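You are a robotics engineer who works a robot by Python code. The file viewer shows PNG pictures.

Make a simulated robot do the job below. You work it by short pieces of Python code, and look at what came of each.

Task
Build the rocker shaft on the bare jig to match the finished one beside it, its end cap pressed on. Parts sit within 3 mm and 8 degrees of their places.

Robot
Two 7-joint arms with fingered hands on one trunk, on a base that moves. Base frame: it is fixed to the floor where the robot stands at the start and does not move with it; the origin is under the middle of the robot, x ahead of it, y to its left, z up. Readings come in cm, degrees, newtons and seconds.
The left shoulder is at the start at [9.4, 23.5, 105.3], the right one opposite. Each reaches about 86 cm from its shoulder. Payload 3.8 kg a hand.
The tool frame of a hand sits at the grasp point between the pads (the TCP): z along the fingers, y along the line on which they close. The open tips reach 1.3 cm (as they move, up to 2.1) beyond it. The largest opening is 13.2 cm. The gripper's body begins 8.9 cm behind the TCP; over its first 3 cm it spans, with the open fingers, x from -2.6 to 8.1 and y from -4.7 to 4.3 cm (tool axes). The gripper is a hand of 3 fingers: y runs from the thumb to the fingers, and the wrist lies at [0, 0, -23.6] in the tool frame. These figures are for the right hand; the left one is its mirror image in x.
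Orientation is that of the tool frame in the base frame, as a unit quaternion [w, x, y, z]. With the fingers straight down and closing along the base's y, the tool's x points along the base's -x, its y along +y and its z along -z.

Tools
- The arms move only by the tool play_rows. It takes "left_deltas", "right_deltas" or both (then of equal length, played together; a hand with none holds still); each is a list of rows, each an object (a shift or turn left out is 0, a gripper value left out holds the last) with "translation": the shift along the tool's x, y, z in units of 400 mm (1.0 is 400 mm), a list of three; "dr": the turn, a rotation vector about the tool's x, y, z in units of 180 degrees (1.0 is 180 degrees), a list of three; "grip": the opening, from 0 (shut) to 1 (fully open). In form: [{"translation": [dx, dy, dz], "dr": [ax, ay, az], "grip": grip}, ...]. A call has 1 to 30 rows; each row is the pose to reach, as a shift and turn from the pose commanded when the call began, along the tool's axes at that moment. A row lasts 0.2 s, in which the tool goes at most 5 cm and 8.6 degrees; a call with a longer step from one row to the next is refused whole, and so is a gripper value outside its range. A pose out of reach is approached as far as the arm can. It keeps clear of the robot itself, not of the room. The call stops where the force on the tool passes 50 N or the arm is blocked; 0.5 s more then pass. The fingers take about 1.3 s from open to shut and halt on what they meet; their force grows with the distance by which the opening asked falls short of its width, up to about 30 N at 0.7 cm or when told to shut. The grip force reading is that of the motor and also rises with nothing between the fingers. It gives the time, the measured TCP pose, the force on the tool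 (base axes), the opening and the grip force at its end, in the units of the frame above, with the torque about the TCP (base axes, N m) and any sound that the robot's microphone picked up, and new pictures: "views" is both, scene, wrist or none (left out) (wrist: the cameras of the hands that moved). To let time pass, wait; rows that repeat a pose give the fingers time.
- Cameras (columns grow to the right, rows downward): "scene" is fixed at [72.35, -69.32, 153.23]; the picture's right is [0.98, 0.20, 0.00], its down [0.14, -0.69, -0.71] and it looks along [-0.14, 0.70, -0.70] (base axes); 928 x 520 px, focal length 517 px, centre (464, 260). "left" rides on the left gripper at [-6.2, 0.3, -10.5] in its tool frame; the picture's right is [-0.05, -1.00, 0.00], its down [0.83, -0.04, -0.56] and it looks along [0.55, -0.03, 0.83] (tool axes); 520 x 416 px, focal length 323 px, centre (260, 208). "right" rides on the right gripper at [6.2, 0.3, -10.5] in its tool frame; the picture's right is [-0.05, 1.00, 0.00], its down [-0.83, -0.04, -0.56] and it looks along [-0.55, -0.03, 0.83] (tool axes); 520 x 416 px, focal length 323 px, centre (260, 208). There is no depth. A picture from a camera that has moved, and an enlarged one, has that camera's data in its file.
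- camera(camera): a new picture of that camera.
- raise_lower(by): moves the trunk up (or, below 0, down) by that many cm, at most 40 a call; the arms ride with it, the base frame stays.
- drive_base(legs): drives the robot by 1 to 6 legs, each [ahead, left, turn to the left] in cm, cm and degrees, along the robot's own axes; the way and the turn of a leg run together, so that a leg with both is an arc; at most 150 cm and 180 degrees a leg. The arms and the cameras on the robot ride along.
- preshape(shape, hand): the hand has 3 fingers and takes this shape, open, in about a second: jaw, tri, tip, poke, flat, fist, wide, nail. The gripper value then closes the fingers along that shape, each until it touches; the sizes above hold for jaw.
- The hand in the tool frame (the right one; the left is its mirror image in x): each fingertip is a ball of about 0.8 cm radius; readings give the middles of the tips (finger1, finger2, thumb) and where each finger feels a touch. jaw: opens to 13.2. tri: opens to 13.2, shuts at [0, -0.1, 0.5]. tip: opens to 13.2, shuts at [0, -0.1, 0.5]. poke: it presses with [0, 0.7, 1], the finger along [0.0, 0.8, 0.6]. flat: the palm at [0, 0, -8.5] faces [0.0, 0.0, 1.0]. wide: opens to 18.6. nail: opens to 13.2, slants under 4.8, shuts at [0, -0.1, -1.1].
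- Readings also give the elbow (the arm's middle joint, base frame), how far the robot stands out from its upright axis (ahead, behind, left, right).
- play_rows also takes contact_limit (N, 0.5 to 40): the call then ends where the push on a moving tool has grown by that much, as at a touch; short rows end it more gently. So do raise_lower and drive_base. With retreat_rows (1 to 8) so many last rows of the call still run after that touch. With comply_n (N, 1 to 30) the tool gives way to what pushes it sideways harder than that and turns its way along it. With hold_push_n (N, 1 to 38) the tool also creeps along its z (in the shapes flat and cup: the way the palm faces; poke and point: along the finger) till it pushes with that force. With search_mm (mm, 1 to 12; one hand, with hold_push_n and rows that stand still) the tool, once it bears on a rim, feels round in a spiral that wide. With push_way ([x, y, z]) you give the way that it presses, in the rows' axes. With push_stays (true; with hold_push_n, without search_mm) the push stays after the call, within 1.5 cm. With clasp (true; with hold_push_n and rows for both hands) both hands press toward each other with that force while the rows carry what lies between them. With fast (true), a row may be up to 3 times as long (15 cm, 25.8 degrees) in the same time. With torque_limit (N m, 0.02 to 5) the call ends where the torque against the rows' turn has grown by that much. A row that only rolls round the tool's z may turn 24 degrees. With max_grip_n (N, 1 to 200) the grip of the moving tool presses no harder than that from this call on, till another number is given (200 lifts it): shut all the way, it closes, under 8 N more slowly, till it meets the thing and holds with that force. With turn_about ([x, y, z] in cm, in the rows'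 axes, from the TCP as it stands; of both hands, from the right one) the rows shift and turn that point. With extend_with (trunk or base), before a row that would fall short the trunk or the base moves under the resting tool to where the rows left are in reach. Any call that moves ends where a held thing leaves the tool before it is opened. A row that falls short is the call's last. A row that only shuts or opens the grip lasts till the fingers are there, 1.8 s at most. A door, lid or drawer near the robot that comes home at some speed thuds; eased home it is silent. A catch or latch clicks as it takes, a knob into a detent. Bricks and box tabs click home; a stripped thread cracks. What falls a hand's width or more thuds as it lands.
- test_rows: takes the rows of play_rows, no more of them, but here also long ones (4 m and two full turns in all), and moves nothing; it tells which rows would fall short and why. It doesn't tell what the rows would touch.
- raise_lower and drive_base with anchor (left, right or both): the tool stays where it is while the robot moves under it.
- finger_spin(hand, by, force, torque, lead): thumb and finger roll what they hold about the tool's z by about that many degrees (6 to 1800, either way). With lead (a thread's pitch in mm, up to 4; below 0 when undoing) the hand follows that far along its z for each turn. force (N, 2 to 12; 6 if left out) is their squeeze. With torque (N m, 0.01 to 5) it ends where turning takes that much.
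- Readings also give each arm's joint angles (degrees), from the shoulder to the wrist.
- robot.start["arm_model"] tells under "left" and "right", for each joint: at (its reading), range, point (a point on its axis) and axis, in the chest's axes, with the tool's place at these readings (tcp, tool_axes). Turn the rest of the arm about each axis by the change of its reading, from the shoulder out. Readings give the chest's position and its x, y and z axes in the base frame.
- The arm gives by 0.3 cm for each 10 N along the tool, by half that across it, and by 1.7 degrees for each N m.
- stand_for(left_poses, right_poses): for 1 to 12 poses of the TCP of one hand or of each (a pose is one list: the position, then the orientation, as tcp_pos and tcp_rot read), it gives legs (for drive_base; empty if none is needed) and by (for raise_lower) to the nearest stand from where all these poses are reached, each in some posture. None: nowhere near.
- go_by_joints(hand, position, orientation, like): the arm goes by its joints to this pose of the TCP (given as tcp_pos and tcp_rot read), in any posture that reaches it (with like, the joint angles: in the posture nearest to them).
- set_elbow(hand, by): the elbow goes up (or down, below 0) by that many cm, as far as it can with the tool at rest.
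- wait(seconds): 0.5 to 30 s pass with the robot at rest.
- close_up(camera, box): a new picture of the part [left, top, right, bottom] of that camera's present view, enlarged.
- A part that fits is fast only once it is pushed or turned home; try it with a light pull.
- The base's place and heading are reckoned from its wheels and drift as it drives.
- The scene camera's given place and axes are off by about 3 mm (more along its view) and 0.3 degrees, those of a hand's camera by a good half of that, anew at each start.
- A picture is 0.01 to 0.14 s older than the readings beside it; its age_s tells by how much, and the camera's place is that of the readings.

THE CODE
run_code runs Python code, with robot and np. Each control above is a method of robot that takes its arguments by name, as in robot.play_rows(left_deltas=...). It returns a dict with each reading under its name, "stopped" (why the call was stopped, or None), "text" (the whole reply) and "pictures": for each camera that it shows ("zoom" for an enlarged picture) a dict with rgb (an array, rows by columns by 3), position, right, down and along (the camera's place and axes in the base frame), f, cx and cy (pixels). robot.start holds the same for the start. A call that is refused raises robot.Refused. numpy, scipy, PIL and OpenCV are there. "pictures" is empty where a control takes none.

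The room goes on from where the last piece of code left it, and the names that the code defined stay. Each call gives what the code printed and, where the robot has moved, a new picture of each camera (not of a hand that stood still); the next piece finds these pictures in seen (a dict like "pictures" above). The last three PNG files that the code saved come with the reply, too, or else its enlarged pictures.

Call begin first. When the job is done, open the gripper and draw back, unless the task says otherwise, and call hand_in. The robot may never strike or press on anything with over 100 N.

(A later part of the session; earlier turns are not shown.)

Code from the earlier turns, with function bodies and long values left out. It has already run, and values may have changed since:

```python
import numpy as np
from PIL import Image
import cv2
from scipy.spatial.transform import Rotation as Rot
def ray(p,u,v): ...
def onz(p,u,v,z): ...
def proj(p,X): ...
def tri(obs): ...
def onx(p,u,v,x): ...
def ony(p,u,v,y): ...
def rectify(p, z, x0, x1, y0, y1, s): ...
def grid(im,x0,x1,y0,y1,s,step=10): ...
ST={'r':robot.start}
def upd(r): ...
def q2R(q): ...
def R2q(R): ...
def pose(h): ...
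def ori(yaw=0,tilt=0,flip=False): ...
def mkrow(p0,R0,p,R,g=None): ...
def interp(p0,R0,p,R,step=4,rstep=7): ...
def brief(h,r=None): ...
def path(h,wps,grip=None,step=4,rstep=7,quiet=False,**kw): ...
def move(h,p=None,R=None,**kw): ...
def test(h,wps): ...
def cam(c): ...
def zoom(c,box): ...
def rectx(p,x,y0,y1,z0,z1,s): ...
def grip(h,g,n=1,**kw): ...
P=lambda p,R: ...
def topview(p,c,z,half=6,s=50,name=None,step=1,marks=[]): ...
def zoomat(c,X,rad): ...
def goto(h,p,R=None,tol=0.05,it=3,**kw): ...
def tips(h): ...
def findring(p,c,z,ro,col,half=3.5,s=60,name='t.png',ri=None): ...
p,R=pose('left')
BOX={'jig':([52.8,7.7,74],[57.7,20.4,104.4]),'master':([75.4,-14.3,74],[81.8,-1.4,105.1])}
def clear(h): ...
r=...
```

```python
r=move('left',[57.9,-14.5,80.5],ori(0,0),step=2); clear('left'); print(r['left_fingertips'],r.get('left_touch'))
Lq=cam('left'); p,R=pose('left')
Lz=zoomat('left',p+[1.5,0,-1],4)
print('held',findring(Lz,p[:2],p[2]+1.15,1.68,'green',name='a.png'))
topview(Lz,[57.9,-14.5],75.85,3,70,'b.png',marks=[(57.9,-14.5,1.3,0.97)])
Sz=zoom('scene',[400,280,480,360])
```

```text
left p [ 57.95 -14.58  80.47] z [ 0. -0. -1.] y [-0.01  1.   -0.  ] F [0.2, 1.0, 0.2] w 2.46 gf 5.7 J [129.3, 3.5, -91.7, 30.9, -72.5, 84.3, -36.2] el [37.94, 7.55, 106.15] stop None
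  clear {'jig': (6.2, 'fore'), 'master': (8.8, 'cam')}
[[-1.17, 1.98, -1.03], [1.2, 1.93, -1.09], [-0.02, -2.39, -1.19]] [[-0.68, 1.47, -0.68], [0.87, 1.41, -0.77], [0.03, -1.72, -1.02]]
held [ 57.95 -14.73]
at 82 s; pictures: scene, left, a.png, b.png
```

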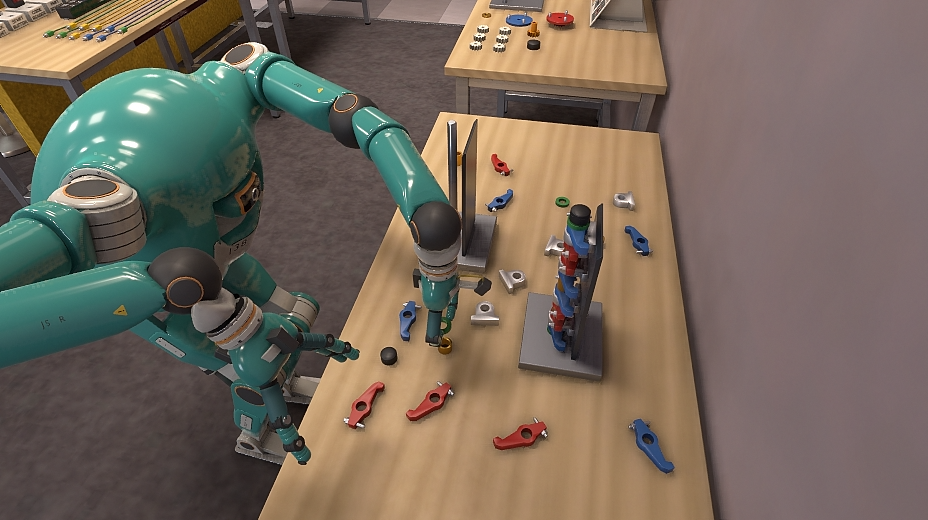

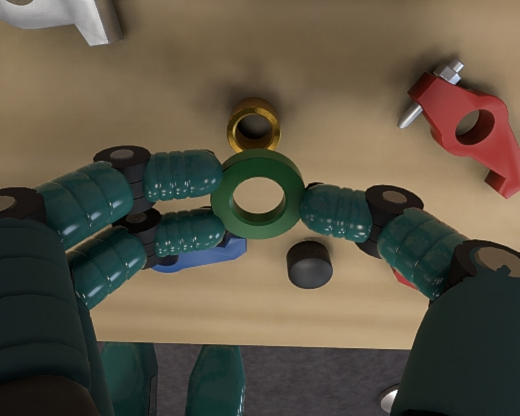

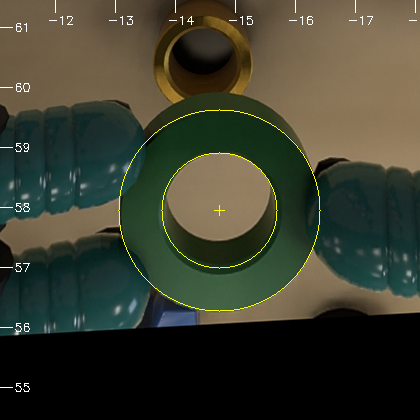

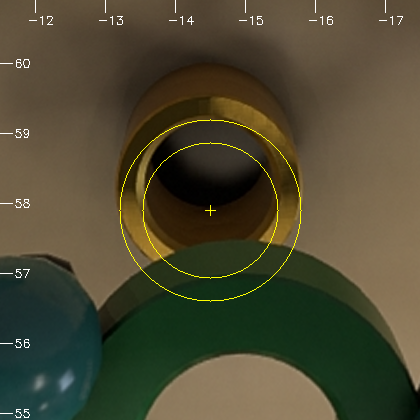

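```python
r=goto('left',[58.2,-14.35,76.6],ori(0,0),step=2)
r=move('left',[58.2,-14.35,75.0],None,step=0.12,contact_limit=2)
Lr=cam('left')
Sz=zoom('scene',[405,300,485,370])
```

```text
left p [ 58.14 -14.26  76.56] z [ 0.01 -0.   -1.  ] y [0. 1. 0.] F [-0.5, 0.1, -0.6] w 2.46 gf 6.0 J [125.6, 2.1, -92.9, 29.4, -74.0, 81.2, -37.7] el [38.03, 7.39, 103.78] stop None
!! stopped: stopped in row 13 (left hand): the force on the tool changed by as much as was asked; the commanded pose now lies on the row's line, as far along as the tool got err 0.48
left p [ 58.28 -14.39  75.47] z [ 0.01 -0.   -1.  ] y [0. 1. 0.] F [-0.4, 0.6, 1.0] w 2.52 gf 6.2 J [124.6, 0.6, -93.1, 26.8, -74.3, 80.7, -38.9] el [37.26, 7.09, 103.1] stop stopped in row 13 (left hand): the force on the tool changed by as much as was asked; the commanded pose now lies on the row's line, as far along as the tool got
at 88 s; pictures: scene, left, 149_zoom.png
```

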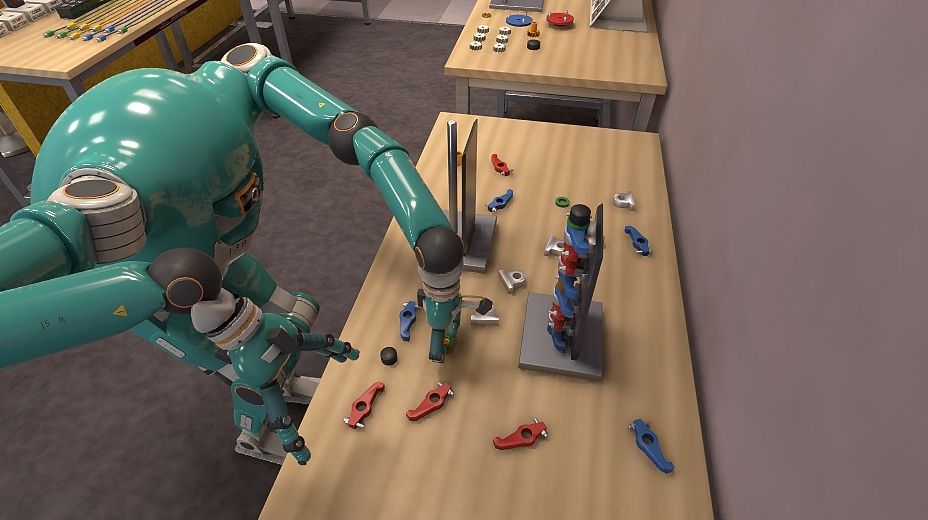

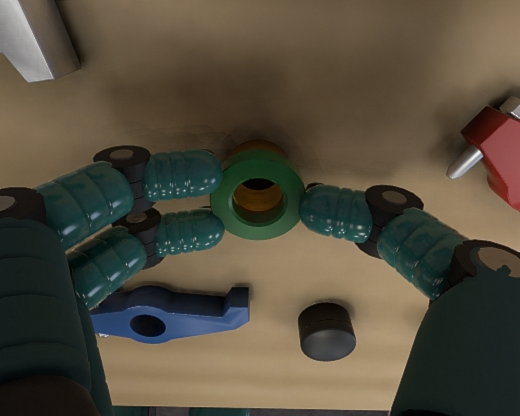

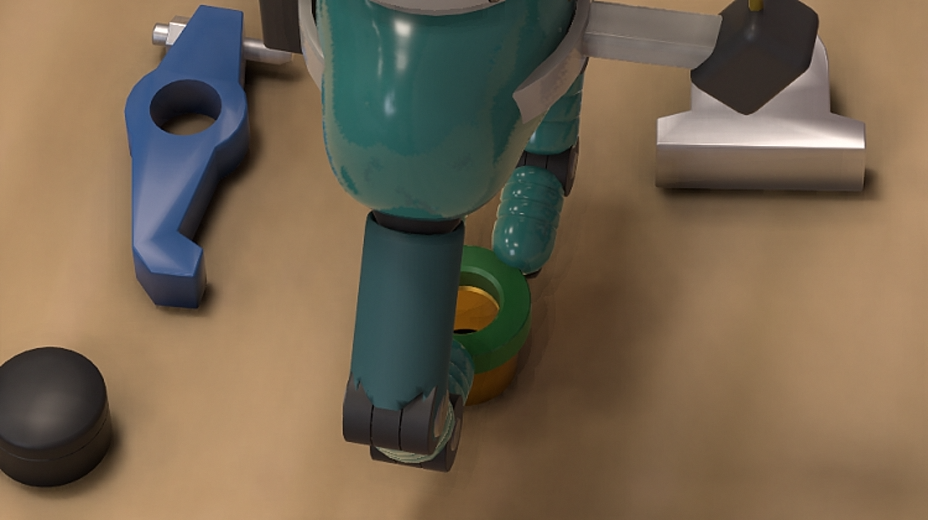

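```python
r=grip('left',0.34)
r=move('left',[57.5,-14.3,80],None,step=1)
r=move('left',[50,-10.3,83],ori(0,25),step=3); clear('left')
LB=cam('left')
LBz=zoomat('left',[49.5,-10.3,75.4],5)
topview(LBz,[49.5,-10.3],75.45,6,75,'t.png');
```

```text
left p [ 57.53 -14.28  80.12] z [ 0.01 -0.   -1.  ] y [0. 1. 0.] F [-0.2, 0.6, -0.2] w 4.7 gf 0.0 J [129.0, 6.0, -91.6, 36.7, -73.3, 83.0, -33.7] el [38.2, 8.82, 106.28] stop None
left p [ 49.76 -10.37  82.85] z [ 0.42  0.   -0.91] y [0. 1. 0.] F [-0.6, -0.2, -0.2] w 4.7 gf 0.0 J [141.7, 24.8, -100.9, 97.9, -96.3, 69.7, 15.4] el [39.4, 17.37, 115.87] stop None
  clear {'jig': (9.9, 'fore'), 'master': (21.9, 'cam')}
at 92 s; pictures: scene, left, t.png
```

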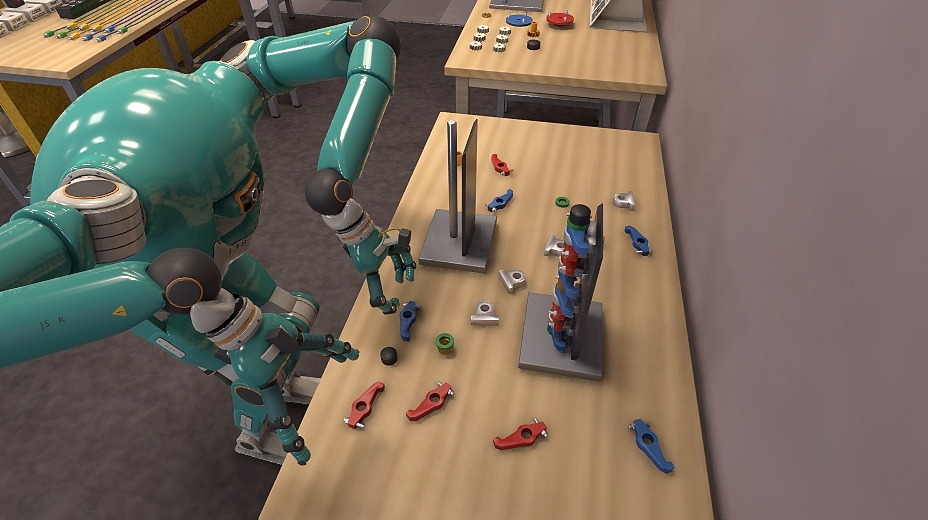

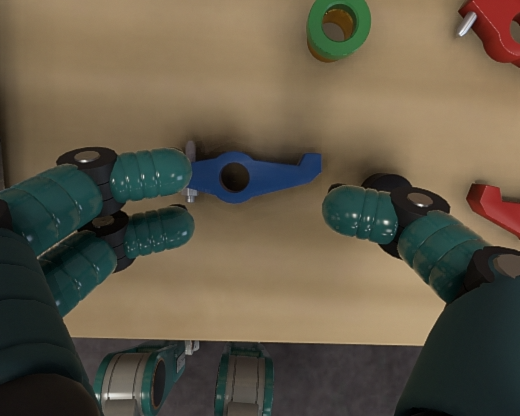

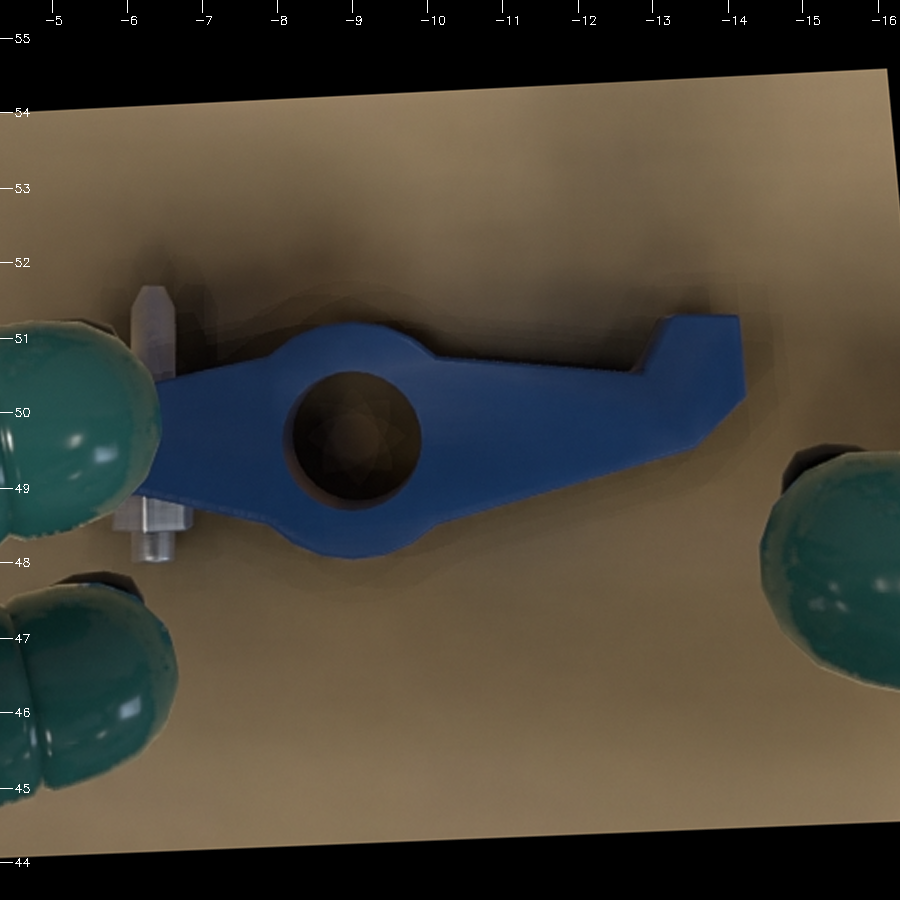

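```python
r=path('left',[([42,-2,88],ori(0,0)),([39,14,88],None),([40,32,90],None)],step=3.5); clear('left')
r=upd(robot.preshape(shape='jaw',hand='left'))
LVIEW=([54.5,33,102],ori(90,-38))
r=path('left',[([50,38,96],ori(40,0)),LVIEW]); clear('left')
def pinchR(w,tilt,yaw=0,which=1,flip=False,hand='right'):
    # orientation such that the line thumb->finger(which) is horizontal, along the yawed y axis; returns R and the line's midpoint in the tool frame
    fx=1.2*which
    a=np.array([fx,np.sqrt(w*w-fx*fx),0.06]); a/=np.linalg.norm(a)
    z=np.array([0,0,1.]); z=z-a*(a@z); z/=np.linalg.norm(z)
    Fm=np.stack([np.cross(a,z),a,z],1)
    return ori(yaw,tilt,flip)@Fm.T, np.array([fx/2,-0.05,0.47])
Rw,mid=pinchR(3.37+1.65,35)
print(Rw)
c=np.array([58.2,-14.5,76.3])
r=move('right',c-Rw@mid+[-2,0,6],Rw,grip=0.42)
r=grip('right',0.42); print(r['right_fingertips'])
RW=cam('right')
RWz=zoomat('right',c,3)
print(findring(RWz,c,76.65,1.68,'green'))
```

```text
left p [39.96 31.97 90.19] z [ 0.  0. -1.] y [0. 1. 0.] F [-0.4, 0.0, -0.3] w 4.7 gf 0.0 J [132.3, 104.4, -91.0, 127.3, -72.0, 88.0, -40.1] el [18.93, 52.98, 113.73] stop None
  clear {'jig': (11.1, 'cam'), 'master': (42.1, 'cam')}
left p [ 54.68  33.1  102.18] z [-0.   -0.62 -0.79] y [-1.    0.    0.01] F [0.8, -0.3, -0.1] w 13.14 gf 0.1 J [133.4, 90.9, -93.1, 71.9, -36.9, 92.0, 13.5] el [25.36, 49.63, 115.28] stop None
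  clear {'jig': (15.0, 'hand'), 'master': (41.2, 'hand')}
[[-0.8   0.19  0.57]
 [ 0.24  0.97  0.01]
 [-0.55  0.15 -0.82]]
right p [ 56.27 -14.54  83.03] z [ 0.58  0.01 -0.82] y [0.19 0.97 0.15] F [0.4, -0.2, 1.0] w 5.44 gf 0.0 J [109.7, 68.2, -79.1, 123.8, 54.5, -77.1, 10.9] el [34.93, -43.54, 106.79] stop None
[[1.22, 3.53, 0.47], [-1.19, 3.44, 0.51], [0.03, -3.6, 0.39]]
[ 58.2  -14.62]
at 102 s; pictures: scene, right, left, t.png
```

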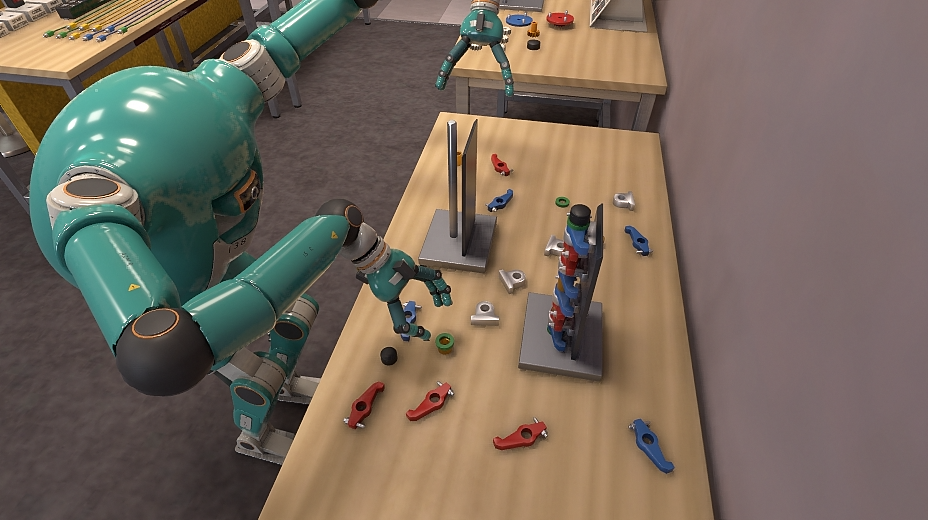

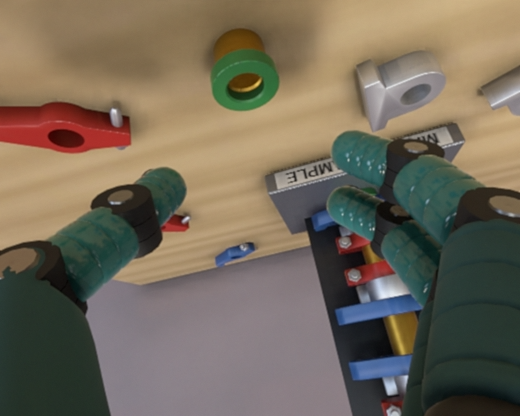

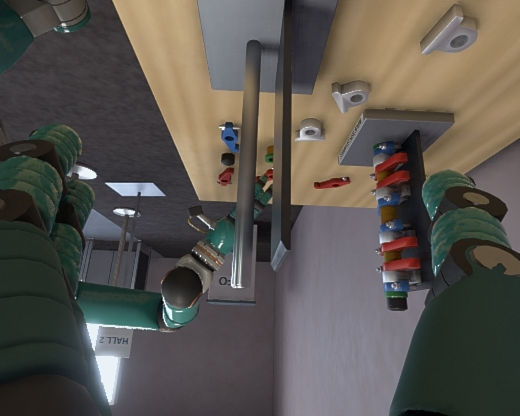

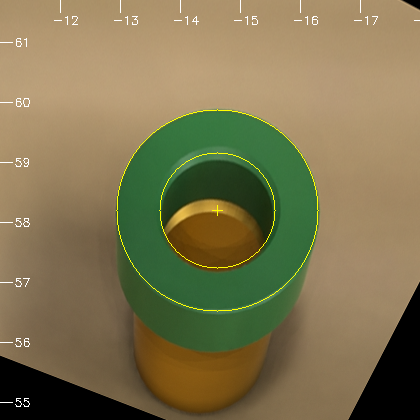

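```python
c=np.array([58.24,-14.6,76.27])
r=goto('right',c-Rw@mid,Rw,step=1.5)
print(tips('right'))
r=grip('right',0.30); print(tips('right'))
A=cam('right')
r=grip('right',0.19,max_grip_n=8); brief('right'); print(tips('right'),r.get('right_touch'))
Sz=zoom('scene',[415,315,475,365])
```

```text
right p [ 58.44 -14.66  77.08] z [ 0.58  0.01 -0.82] y [0.19 0.97 0.15] F [-0.7, -0.8, -0.2] w 5.46 gf 0.1 J [103.1, 64.5, -81.5, 117.5, 46.5, -71.9, 10.7] el [35.63, -42.59, 103.15] stop None
[[ 58.4  -10.94  76.53]
 [ 60.32 -11.59  77.83]
 [ 57.97 -18.15  76.22]]
[[ 58.27 -11.71  76.34]
 [ 60.13 -12.37  77.63]
 [ 58.12 -17.35  76.32]]
right p [ 58.43 -14.65  77.07] z [ 0.58  0.01 -0.82] y [0.19 0.97 0.15] F [0.1, 0.5, 0.7] w 2.74 gf 7.9 J [103.1, 64.5, -81.5, 117.5, 46.5, -71.8, 10.7] el [35.63, -42.59, 103.15] stop None
[[ 58.19 -12.06  76.32]
 [ 59.84 -13.27  77.71]
 [ 58.22 -16.72  76.56]] [[0.97, 1.76, 0.51], None, [0.18, -1.35, 0.4]]
at 107 s; pictures: scene, right, 174_zoom.png
```

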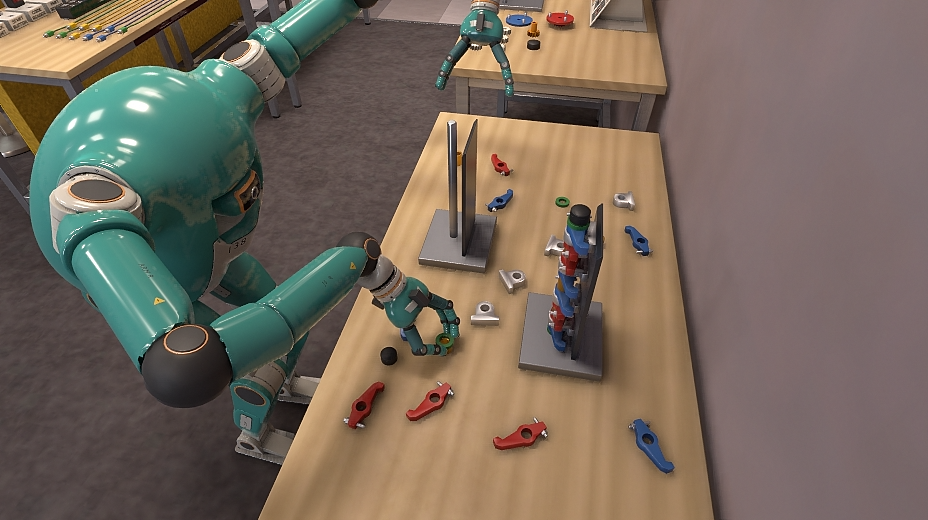

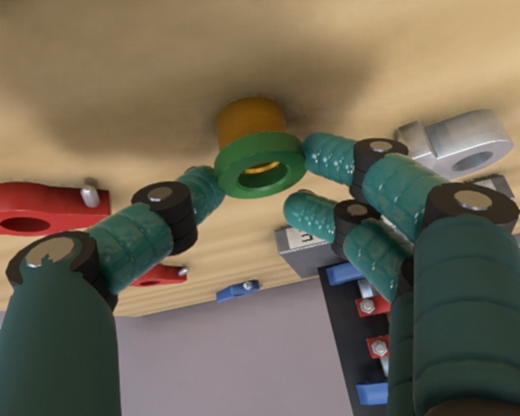

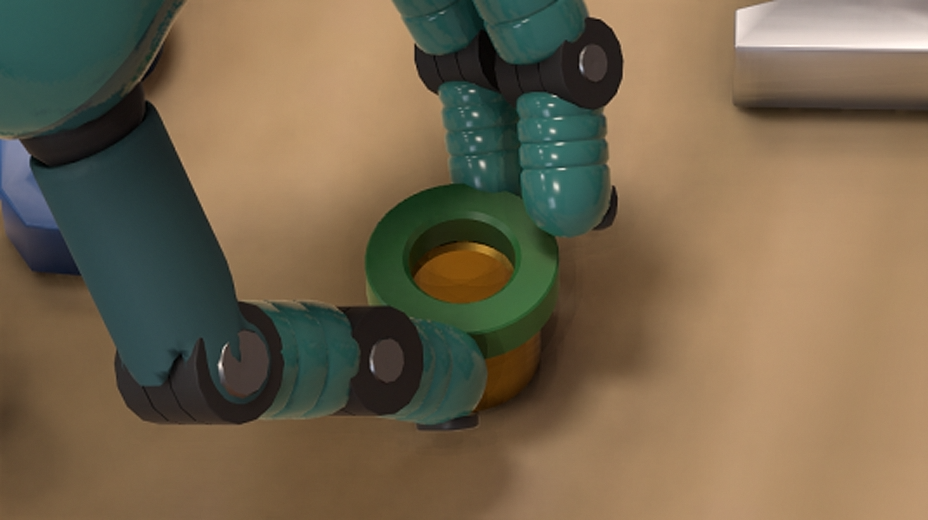

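```python
p,R=pose('right'); ct=R.T@(np.array([58.22,-14.45,76.25])-p); print(ct)
Rh=R.copy()
def at(c,R=None): 
    R=Rh if R is None else R
    return np.array(c,float)-R@ct
r=move('right',at([58.2,-14.45,80]),Rh,step=1)
SH=np.array([53.7,14.0,104.35])
r=path('right',[(at([50,-8,95]),Rh),(at([48,4,107]),Rh)],step=3); clear('right')
r=goto('right',at([53.7,14,105.6]),Rh,step=2); clear('right'); print(r.get('right_touch'))
def two(rad=3.2,c=None,h='right',o='left',name='two.png'):
    c=SH+[0,0,0.6] if c is None else c
    a=zoomat(h,c,rad); b=zoomat(o,c,rad)
    Image.fromarray(np.hstack([a['rgb'],b['rgb']])).save(name); return a,b
a,b=two()
```

```text
[0.67 0.03 0.55]
right p [ 58.54 -14.82  80.58] z [ 0.58  0.01 -0.82] y [0.19 0.97 0.15] F [0.2, 0.2, -0.5] w 2.59 gf 3.8 J [108.6, 66.7, -81.5, 119.0, 52.4, -73.1, 9.3] el [35.59, -42.79, 105.59] stop None
right p [ 48.21   4.   108.05] z [ 0.57  0.01 -0.82] y [0.19 0.97 0.14] F [0.2, 0.2, -1.2] w 2.64 gf 5.4 J [144.6, 40.5, -66.0, 103.9, 85.7, -103.6, 17.1] el [37.62, -25.56, 120.86] stop None
  clear {'jig': (11.5, 'hand'), 'master': (30.4, 'hand')}
right p [ 53.97  13.84 106.29] z [ 0.58  0.01 -0.82] y [0.19 0.97 0.15] F [-0.3, 0.1, 0.1] w 2.39 gf 1.1 J [146.4, 23.1, -71.6, 77.2, 78.8, -97.3, 7.9] el [37.61, -15.49, 119.64] stop None
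  clear {'jig': (6.4, 'hand'), 'master': (27.8, 'hand')}
[[0.99, 1.73, 0.55], None, [0.22, -1.52, 0.56]]
at 115 s; pictures: scene, right, two.png
```

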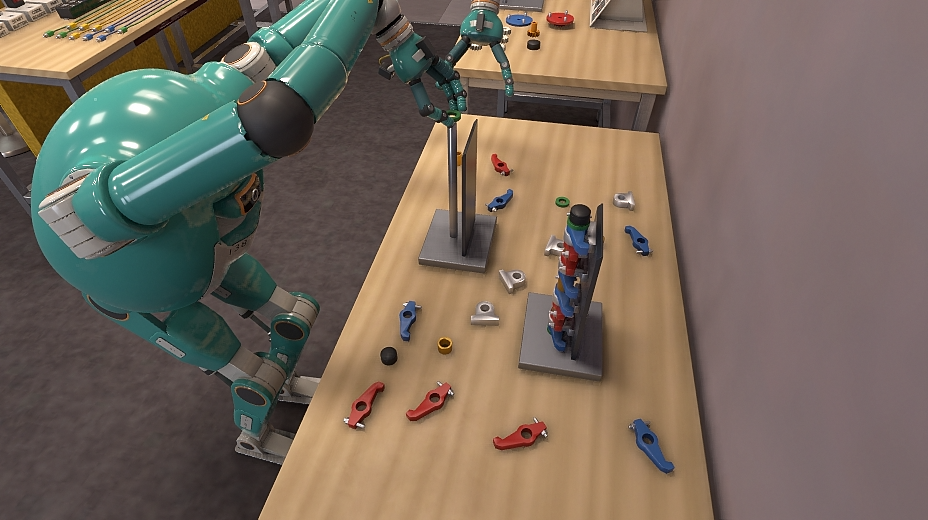

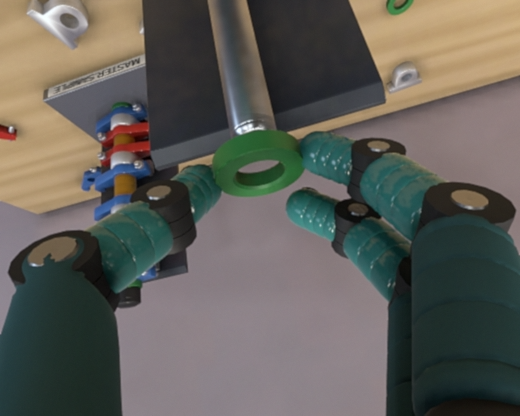

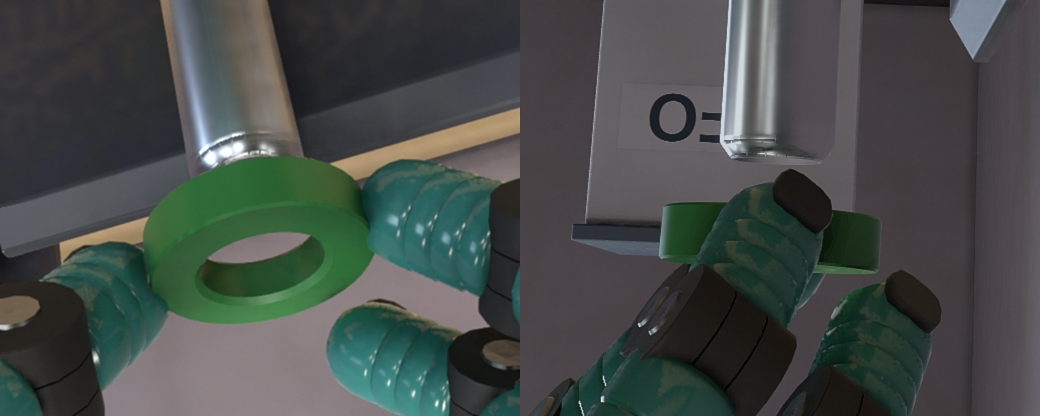

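```python
r=grip('right',0.165,max_grip_n=8); brief('right'); print(tips('right'),r.get('right_touch'))
def rectplane(p,c,ax,hw,z0,z1,s):
    # upright view on the vertical plane through c; ax = world direction of the picture's right
    ax=np.array(ax,float); us=np.arange(-hw,hw,1/s); zs=np.arange(z1,z0,-1/s)
    Z,U=np.meshgrid(zs,us,indexing='ij')
    P_=np.stack([c[0]+U*ax[0],c[1]+U*ax[1],Z],-1)
    uv=proj(p,P_).astype(np.float32)
    return cv2.remap(np.ascontiguousarray(p['rgb']),uv[...,0]-0.5,uv[...,1]-0.5,cv2.INTER_CUBIC)
def views(zc=None,hw=3,hh=2.8,s=100,name='v.png',rads=(0.9,),gain=1.25):
    zc=SH[2]+0.3 if zc is None else zc
    c=np.array([SH[0],SH[1],zc]); out=[]; ps=[]
    for h,ax,lab in (('right',(0,-1),'-y'),('left',(1,0),'+x')):
        p=zoomat(h,c,max(hh,hw*0.8)*1.15); ps.append(p)
        im=rectplane(p,c,ax,hw,zc-hh,zc+hh,s); im=np.clip(255*(im/255.)**0.8*gain/1.1,0,255).astype(np.uint8)
        for rr in rads:
            for sg in(-1,1):
                x=int(round((hw+sg*rr)*s))
                for y in range(0,im.shape[0],16): cv2.line(im,(x,y),(x,y+4),(255,255,0),1)
        for z in np.arange(np.ceil(zc-hh),zc+hh):
            y=int(round((zc+hh-z)*s)); cv2.line(im,(0,y),(14,y),(255,255,255),1); cv2.putText(im,'%g'%z,(16,y+4),0,0.4,(255,255,255),1)
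        cv2.putText(im,lab+' ->',(im.shape[1]-60,14),0,0.45,(255,255,255),1)
        out.append(im)
    Image.fromarray(np.hstack(out)).save(name); return ps
ps=views(rads=(0.9,1.68))
```

```text
right p [ 53.96  13.83 106.32] z [ 0.58  0.01 -0.82] y [0.19 0.97 0.15] F [1.7, -0.2, -0.3] w 2.37 gf 7.6 J [146.4, 23.1, -71.6, 77.2, 78.8, -97.3, 7.9] el [37.61, -15.49, 119.64] stop None
[[ 53.75  16.34 105.42]
 [ 55.46  14.94 106.84]
 [ 53.8   11.77 105.65]] [[0.93, 1.81, 0.49], None, [0.21, -1.43, 0.36]]
at 116 s; pictures: scene, v.png
```

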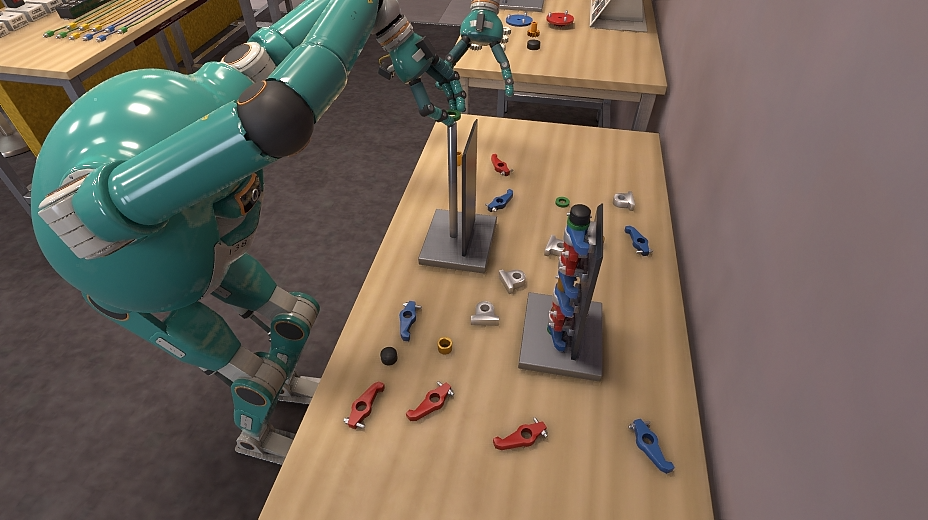

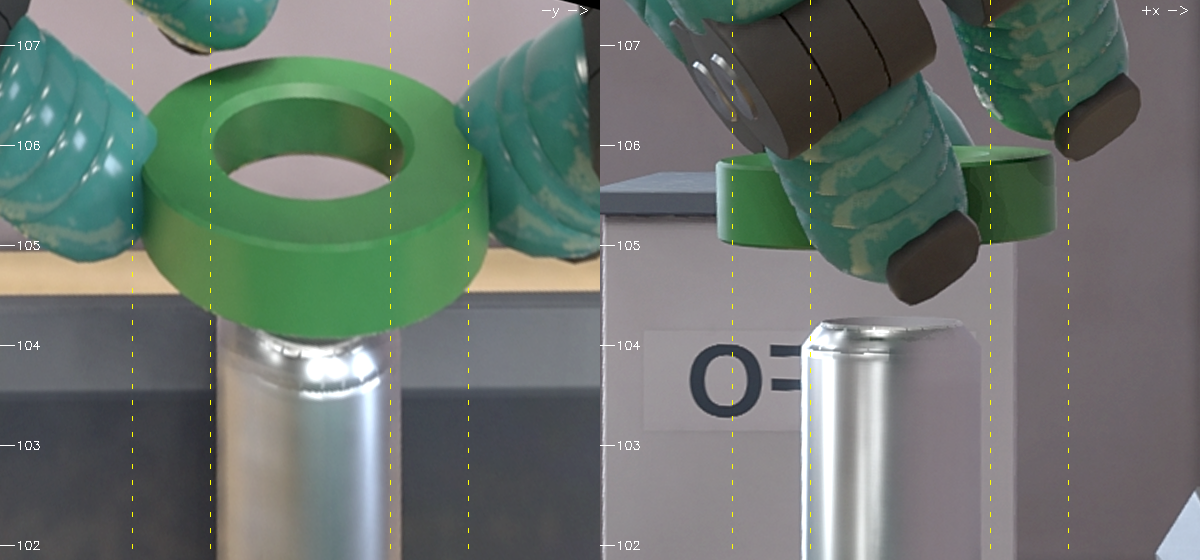

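```python
def rel(h,d,step=0.3,rot=None,pre=None,quiet=False,**kw):
    p0,R0=pose(h); d=np.array(d,float); rows=[]; o=np.zeros(3)
    if pre is not None: o=np.array(pre,float); rows+=[mkrow(p0,R0,p0+o,R0)]*2
    n=max(1,int(np.ceil(np.linalg.norm(d)/step)))
    if rot is not None: n=max(n,int(np.ceil(np.linalg.norm(rot)/3)))
    for k in range(1,n+1):
        Rk=R0 if rot is None else Rot.from_rotvec(np.radians(rot)*k/n).as_matrix()@R0
        rows.append(mkrow(p0,R0,p0+o+d*k/n,Rk))
    r=upd(robot.play_rows(**{h+'_deltas':rows},**kw))
    if not quiet:
        p,R=pose(h); print(h,'p',p,'moved',p-p0,'turn',np.degrees(Rot.from_matrix(R@R0.T).as_rotvec()),'F',r[h+'_wrist_force'],'w',r[h+'_grip_width'],'gf',r[h+'_grasp_force'],'|',(r['stopped'] or '')[:70])
    return r
r=rel('right',[0,0,-2.4],step=0.15,pre=[0.045,0.06,0],contact_limit=3)
ps=views(zc=103.5,rads=(0.9,1.68))
```

```text
right p [ 54.01  13.76 103.93] moved [ 0.05 -0.07 -2.39] turn [0. 0. 0.] F [-0.5, -0.5, -0.1] w 2.41 gf 7.8 |
at 120 s; pictures: scene, right, v.png
```

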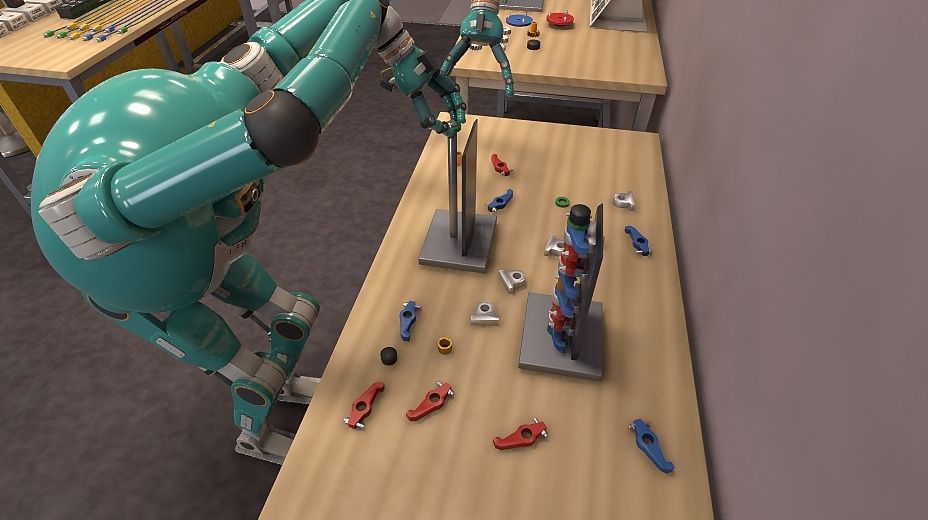

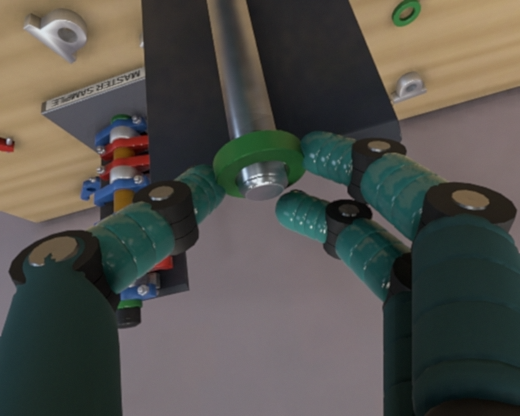

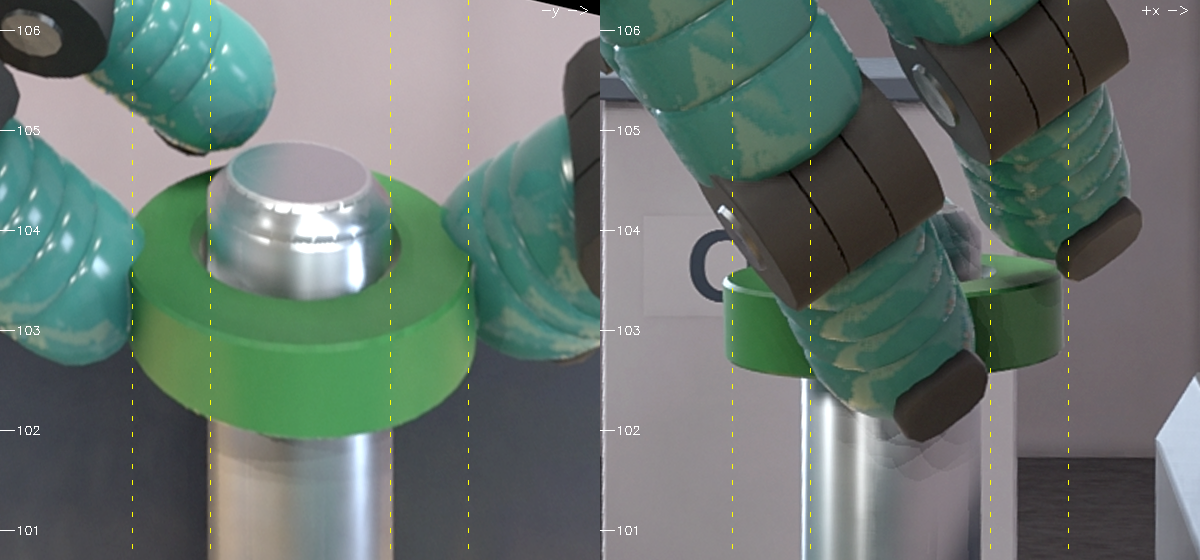

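```python
r=rel('right',[0,0,-4],step=0.4,contact_limit=4)
r=rel('right',[0,0,-4],step=0.4,contact_limit=4)
clear('right')
L=cam('left')
Image.fromarray(np.hstack([L['rgb'][::-1,::-1],cam('right')['rgb'][::-1,::-1]])).save('v.png')
```

```text
right p [53.88 13.88 99.87] moved [-0.13  0.12 -4.06] turn [0. 0. 0.] F [0.1, -0.6, 0.1] w 2.41 gf 8.0 | 
right p [53.96 13.84 95.93] moved [ 0.08 -0.04 -3.94] turn [0. 0. 0.] F [-0.3, -0.3, -0.1] w 2.41 gf 7.4 | 
  clear {'jig': (-0.1, 'hand'), 'master': (26.5, 'hand')}
at 125 s; pictures: scene, right, v.png
```

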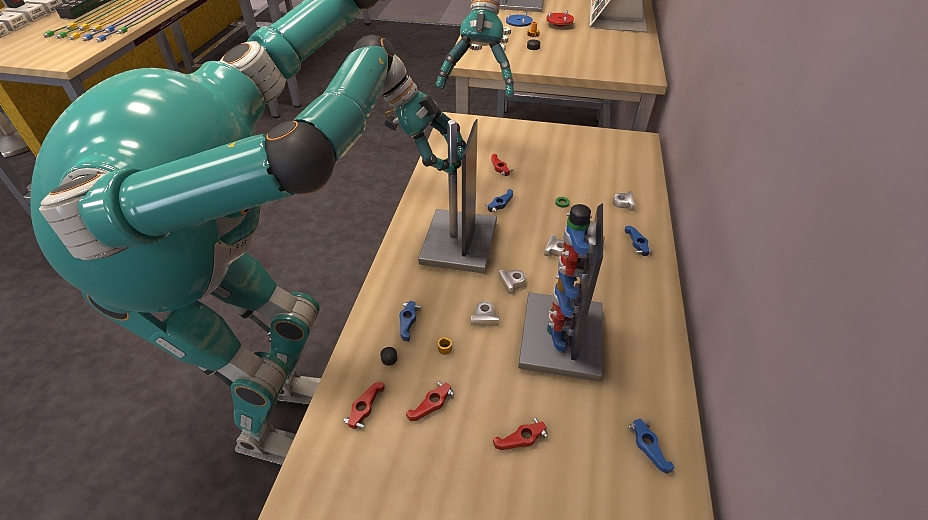

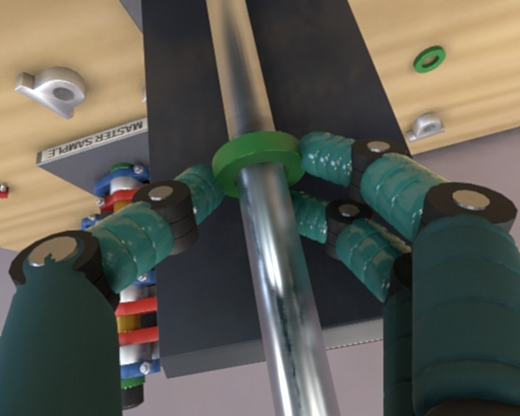

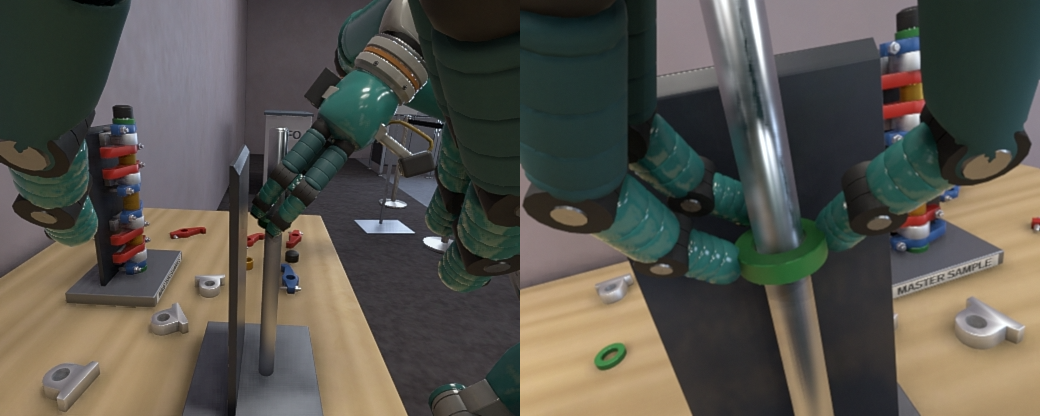

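```python
for i in range(2):
    r=rel('right',[0,0,-8.2],step=0.45,contact_limit=4)
    if r['stopped']: break
if not r['stopped']:
    r=rel('right',[0,0,-3.0],step=0.15,contact_limit=2.5)
print(tips('right'),r.get('right_touch')); clear('right'); brief('right')
ps=views(zc=77.5,rads=(0.9,1.68))
```

```text
right p [53.89 13.78 87.73] moved [-0.07 -0.06 -8.2 ] turn [0. 0. 0.] F [0.8, 0.7, 1.0] w 2.39 gf 7.8 | 
right p [54.   13.9  79.61] moved [ 0.11  0.12 -8.12] turn [0. 0. 0.] F [-0.4, 0.2, -0.3] w 2.39 gf 8.6 | 
right p [53.98 13.86 79.17] moved [-0.02 -0.04 -0.44] turn [0. 0. 0.] F [0.6, 0.1, -0.6] w 2.39 gf 7.8 | stopped in row 4 (right hand): the force on the tool changed by as muc
[[53.76 16.32 78.4 ]
 [55.37 14.86 79.89]
 [53.82 11.8  78.5 ]] [[1.02, 1.72, 0.55], None, [0.22, -1.36, 0.4]]
  clear {'jig': (-0.1, 'hand'), 'master': (26.4, 'hand')}
right p [53.98 13.86 79.17] z [ 0.58  0.01 -0.82] y [0.19 0.97 0.15] F [0.6, 0.1, -0.6] w 2.39 gf 7.8 J [122.2, 17.5, -88.3, 88.8, 56.4, -82.9, 27.2] el [40.99, -15.7, 104.96] stop stopped in row 4 (right hand): the force on the tool changed by as much as was asked; the commanded pose now lies on the row's line, as far along as the tool got
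at 135 s; pictures: scene, right, v.png
```

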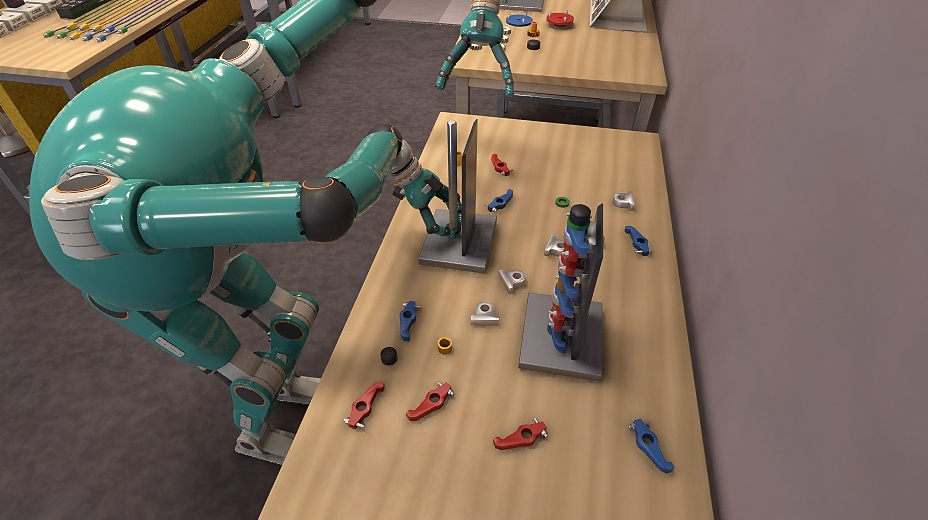

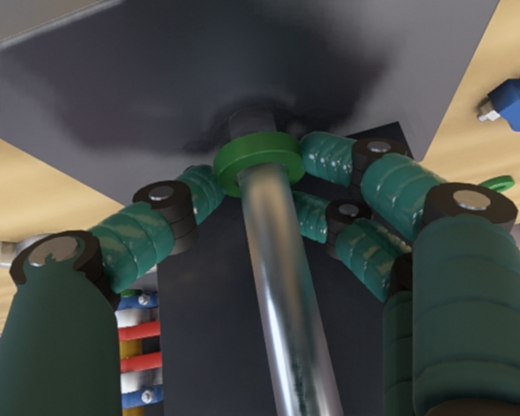

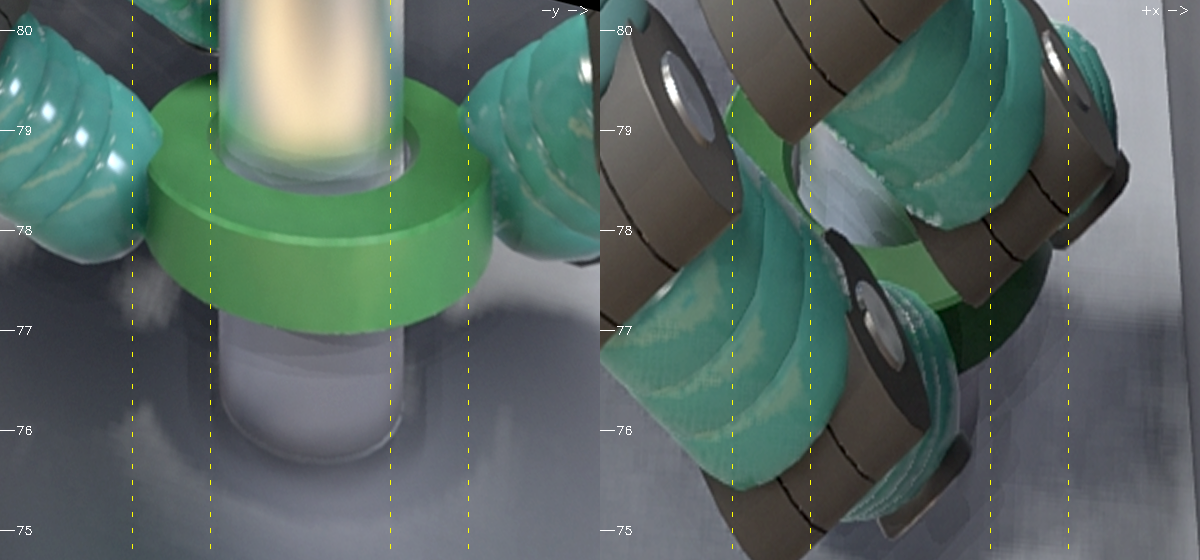

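```python
r=rel('right',[0,0,-2.2],step=0.15,pre=[0,0.04,0],contact_limit=3.5)
print(tips('right'),r.get('right_touch'))
if pose('right')[0][2]<77.9:
    r=grip('right',0.40)
    r=rel('right',[-1.5,0,1.2],step=0.5,contact_limit=5)
    r=rel('right',[-6,0,4],step=1.5)
    ps=views(zc=77.5,rads=(0.9,1.68))
```

```text
right p [53.86 13.86 78.03] moved [-0.12  0.   -1.14] turn [0. 0. 0.] F [0.9, -0.6, 0.8] w 2.41 gf 8.4 | stopped in row 12 (right hand): the force on the tool changed by as mu
[[53.64 16.32 77.26]
 [55.25 14.86 78.75]
 [53.7  11.8  77.36]] [[1.02, 1.69, 0.44], None, [0.22, -1.52, 0.48]]
at 138 s; pictures: scene, right
```

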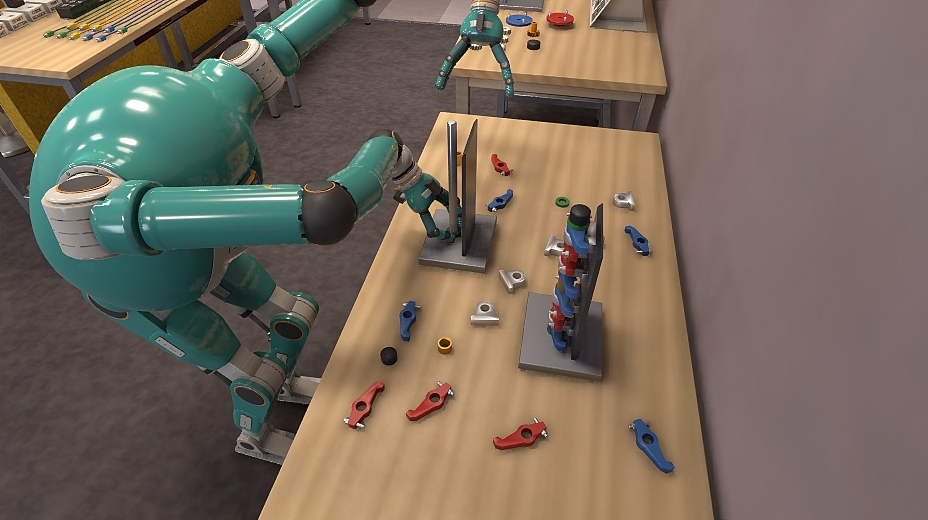

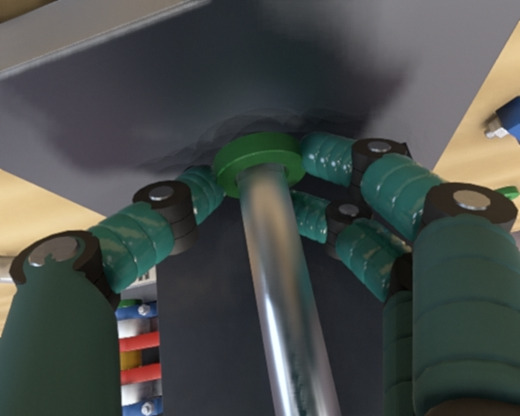

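```python
r=rel('right',[0,0,0.15],step=0.2)
r=grip('right',0.36)
r=rel('right',[-1.5,0,1.2],step=0.5,contact_limit=5)
r=rel('right',[-6,0,4],step=1.5)
ps=views(zc=77.5,rads=(0.9,1.68))
```

```text
right p [53.86 13.9  78.16] moved [0.   0.04 0.13] turn [0. 0. 0.] F [1.5, 0.1, -0.9] w 2.41 gf 7.9 | 
right p [52.3  13.73 79.47] moved [-1.53 -0.17  1.26] turn [0. 0. 0.] F [-0.2, -0.3, 0.0] w 4.71 gf 0.0 | 
right p [46.3  13.84 83.28] moved [-6.    0.11  3.81] turn [0. 0. 0.] F [-0.6, 0.2, 0.7] w 4.71 gf 0.0 |
at 142 s; pictures: scene, right, v.png
```

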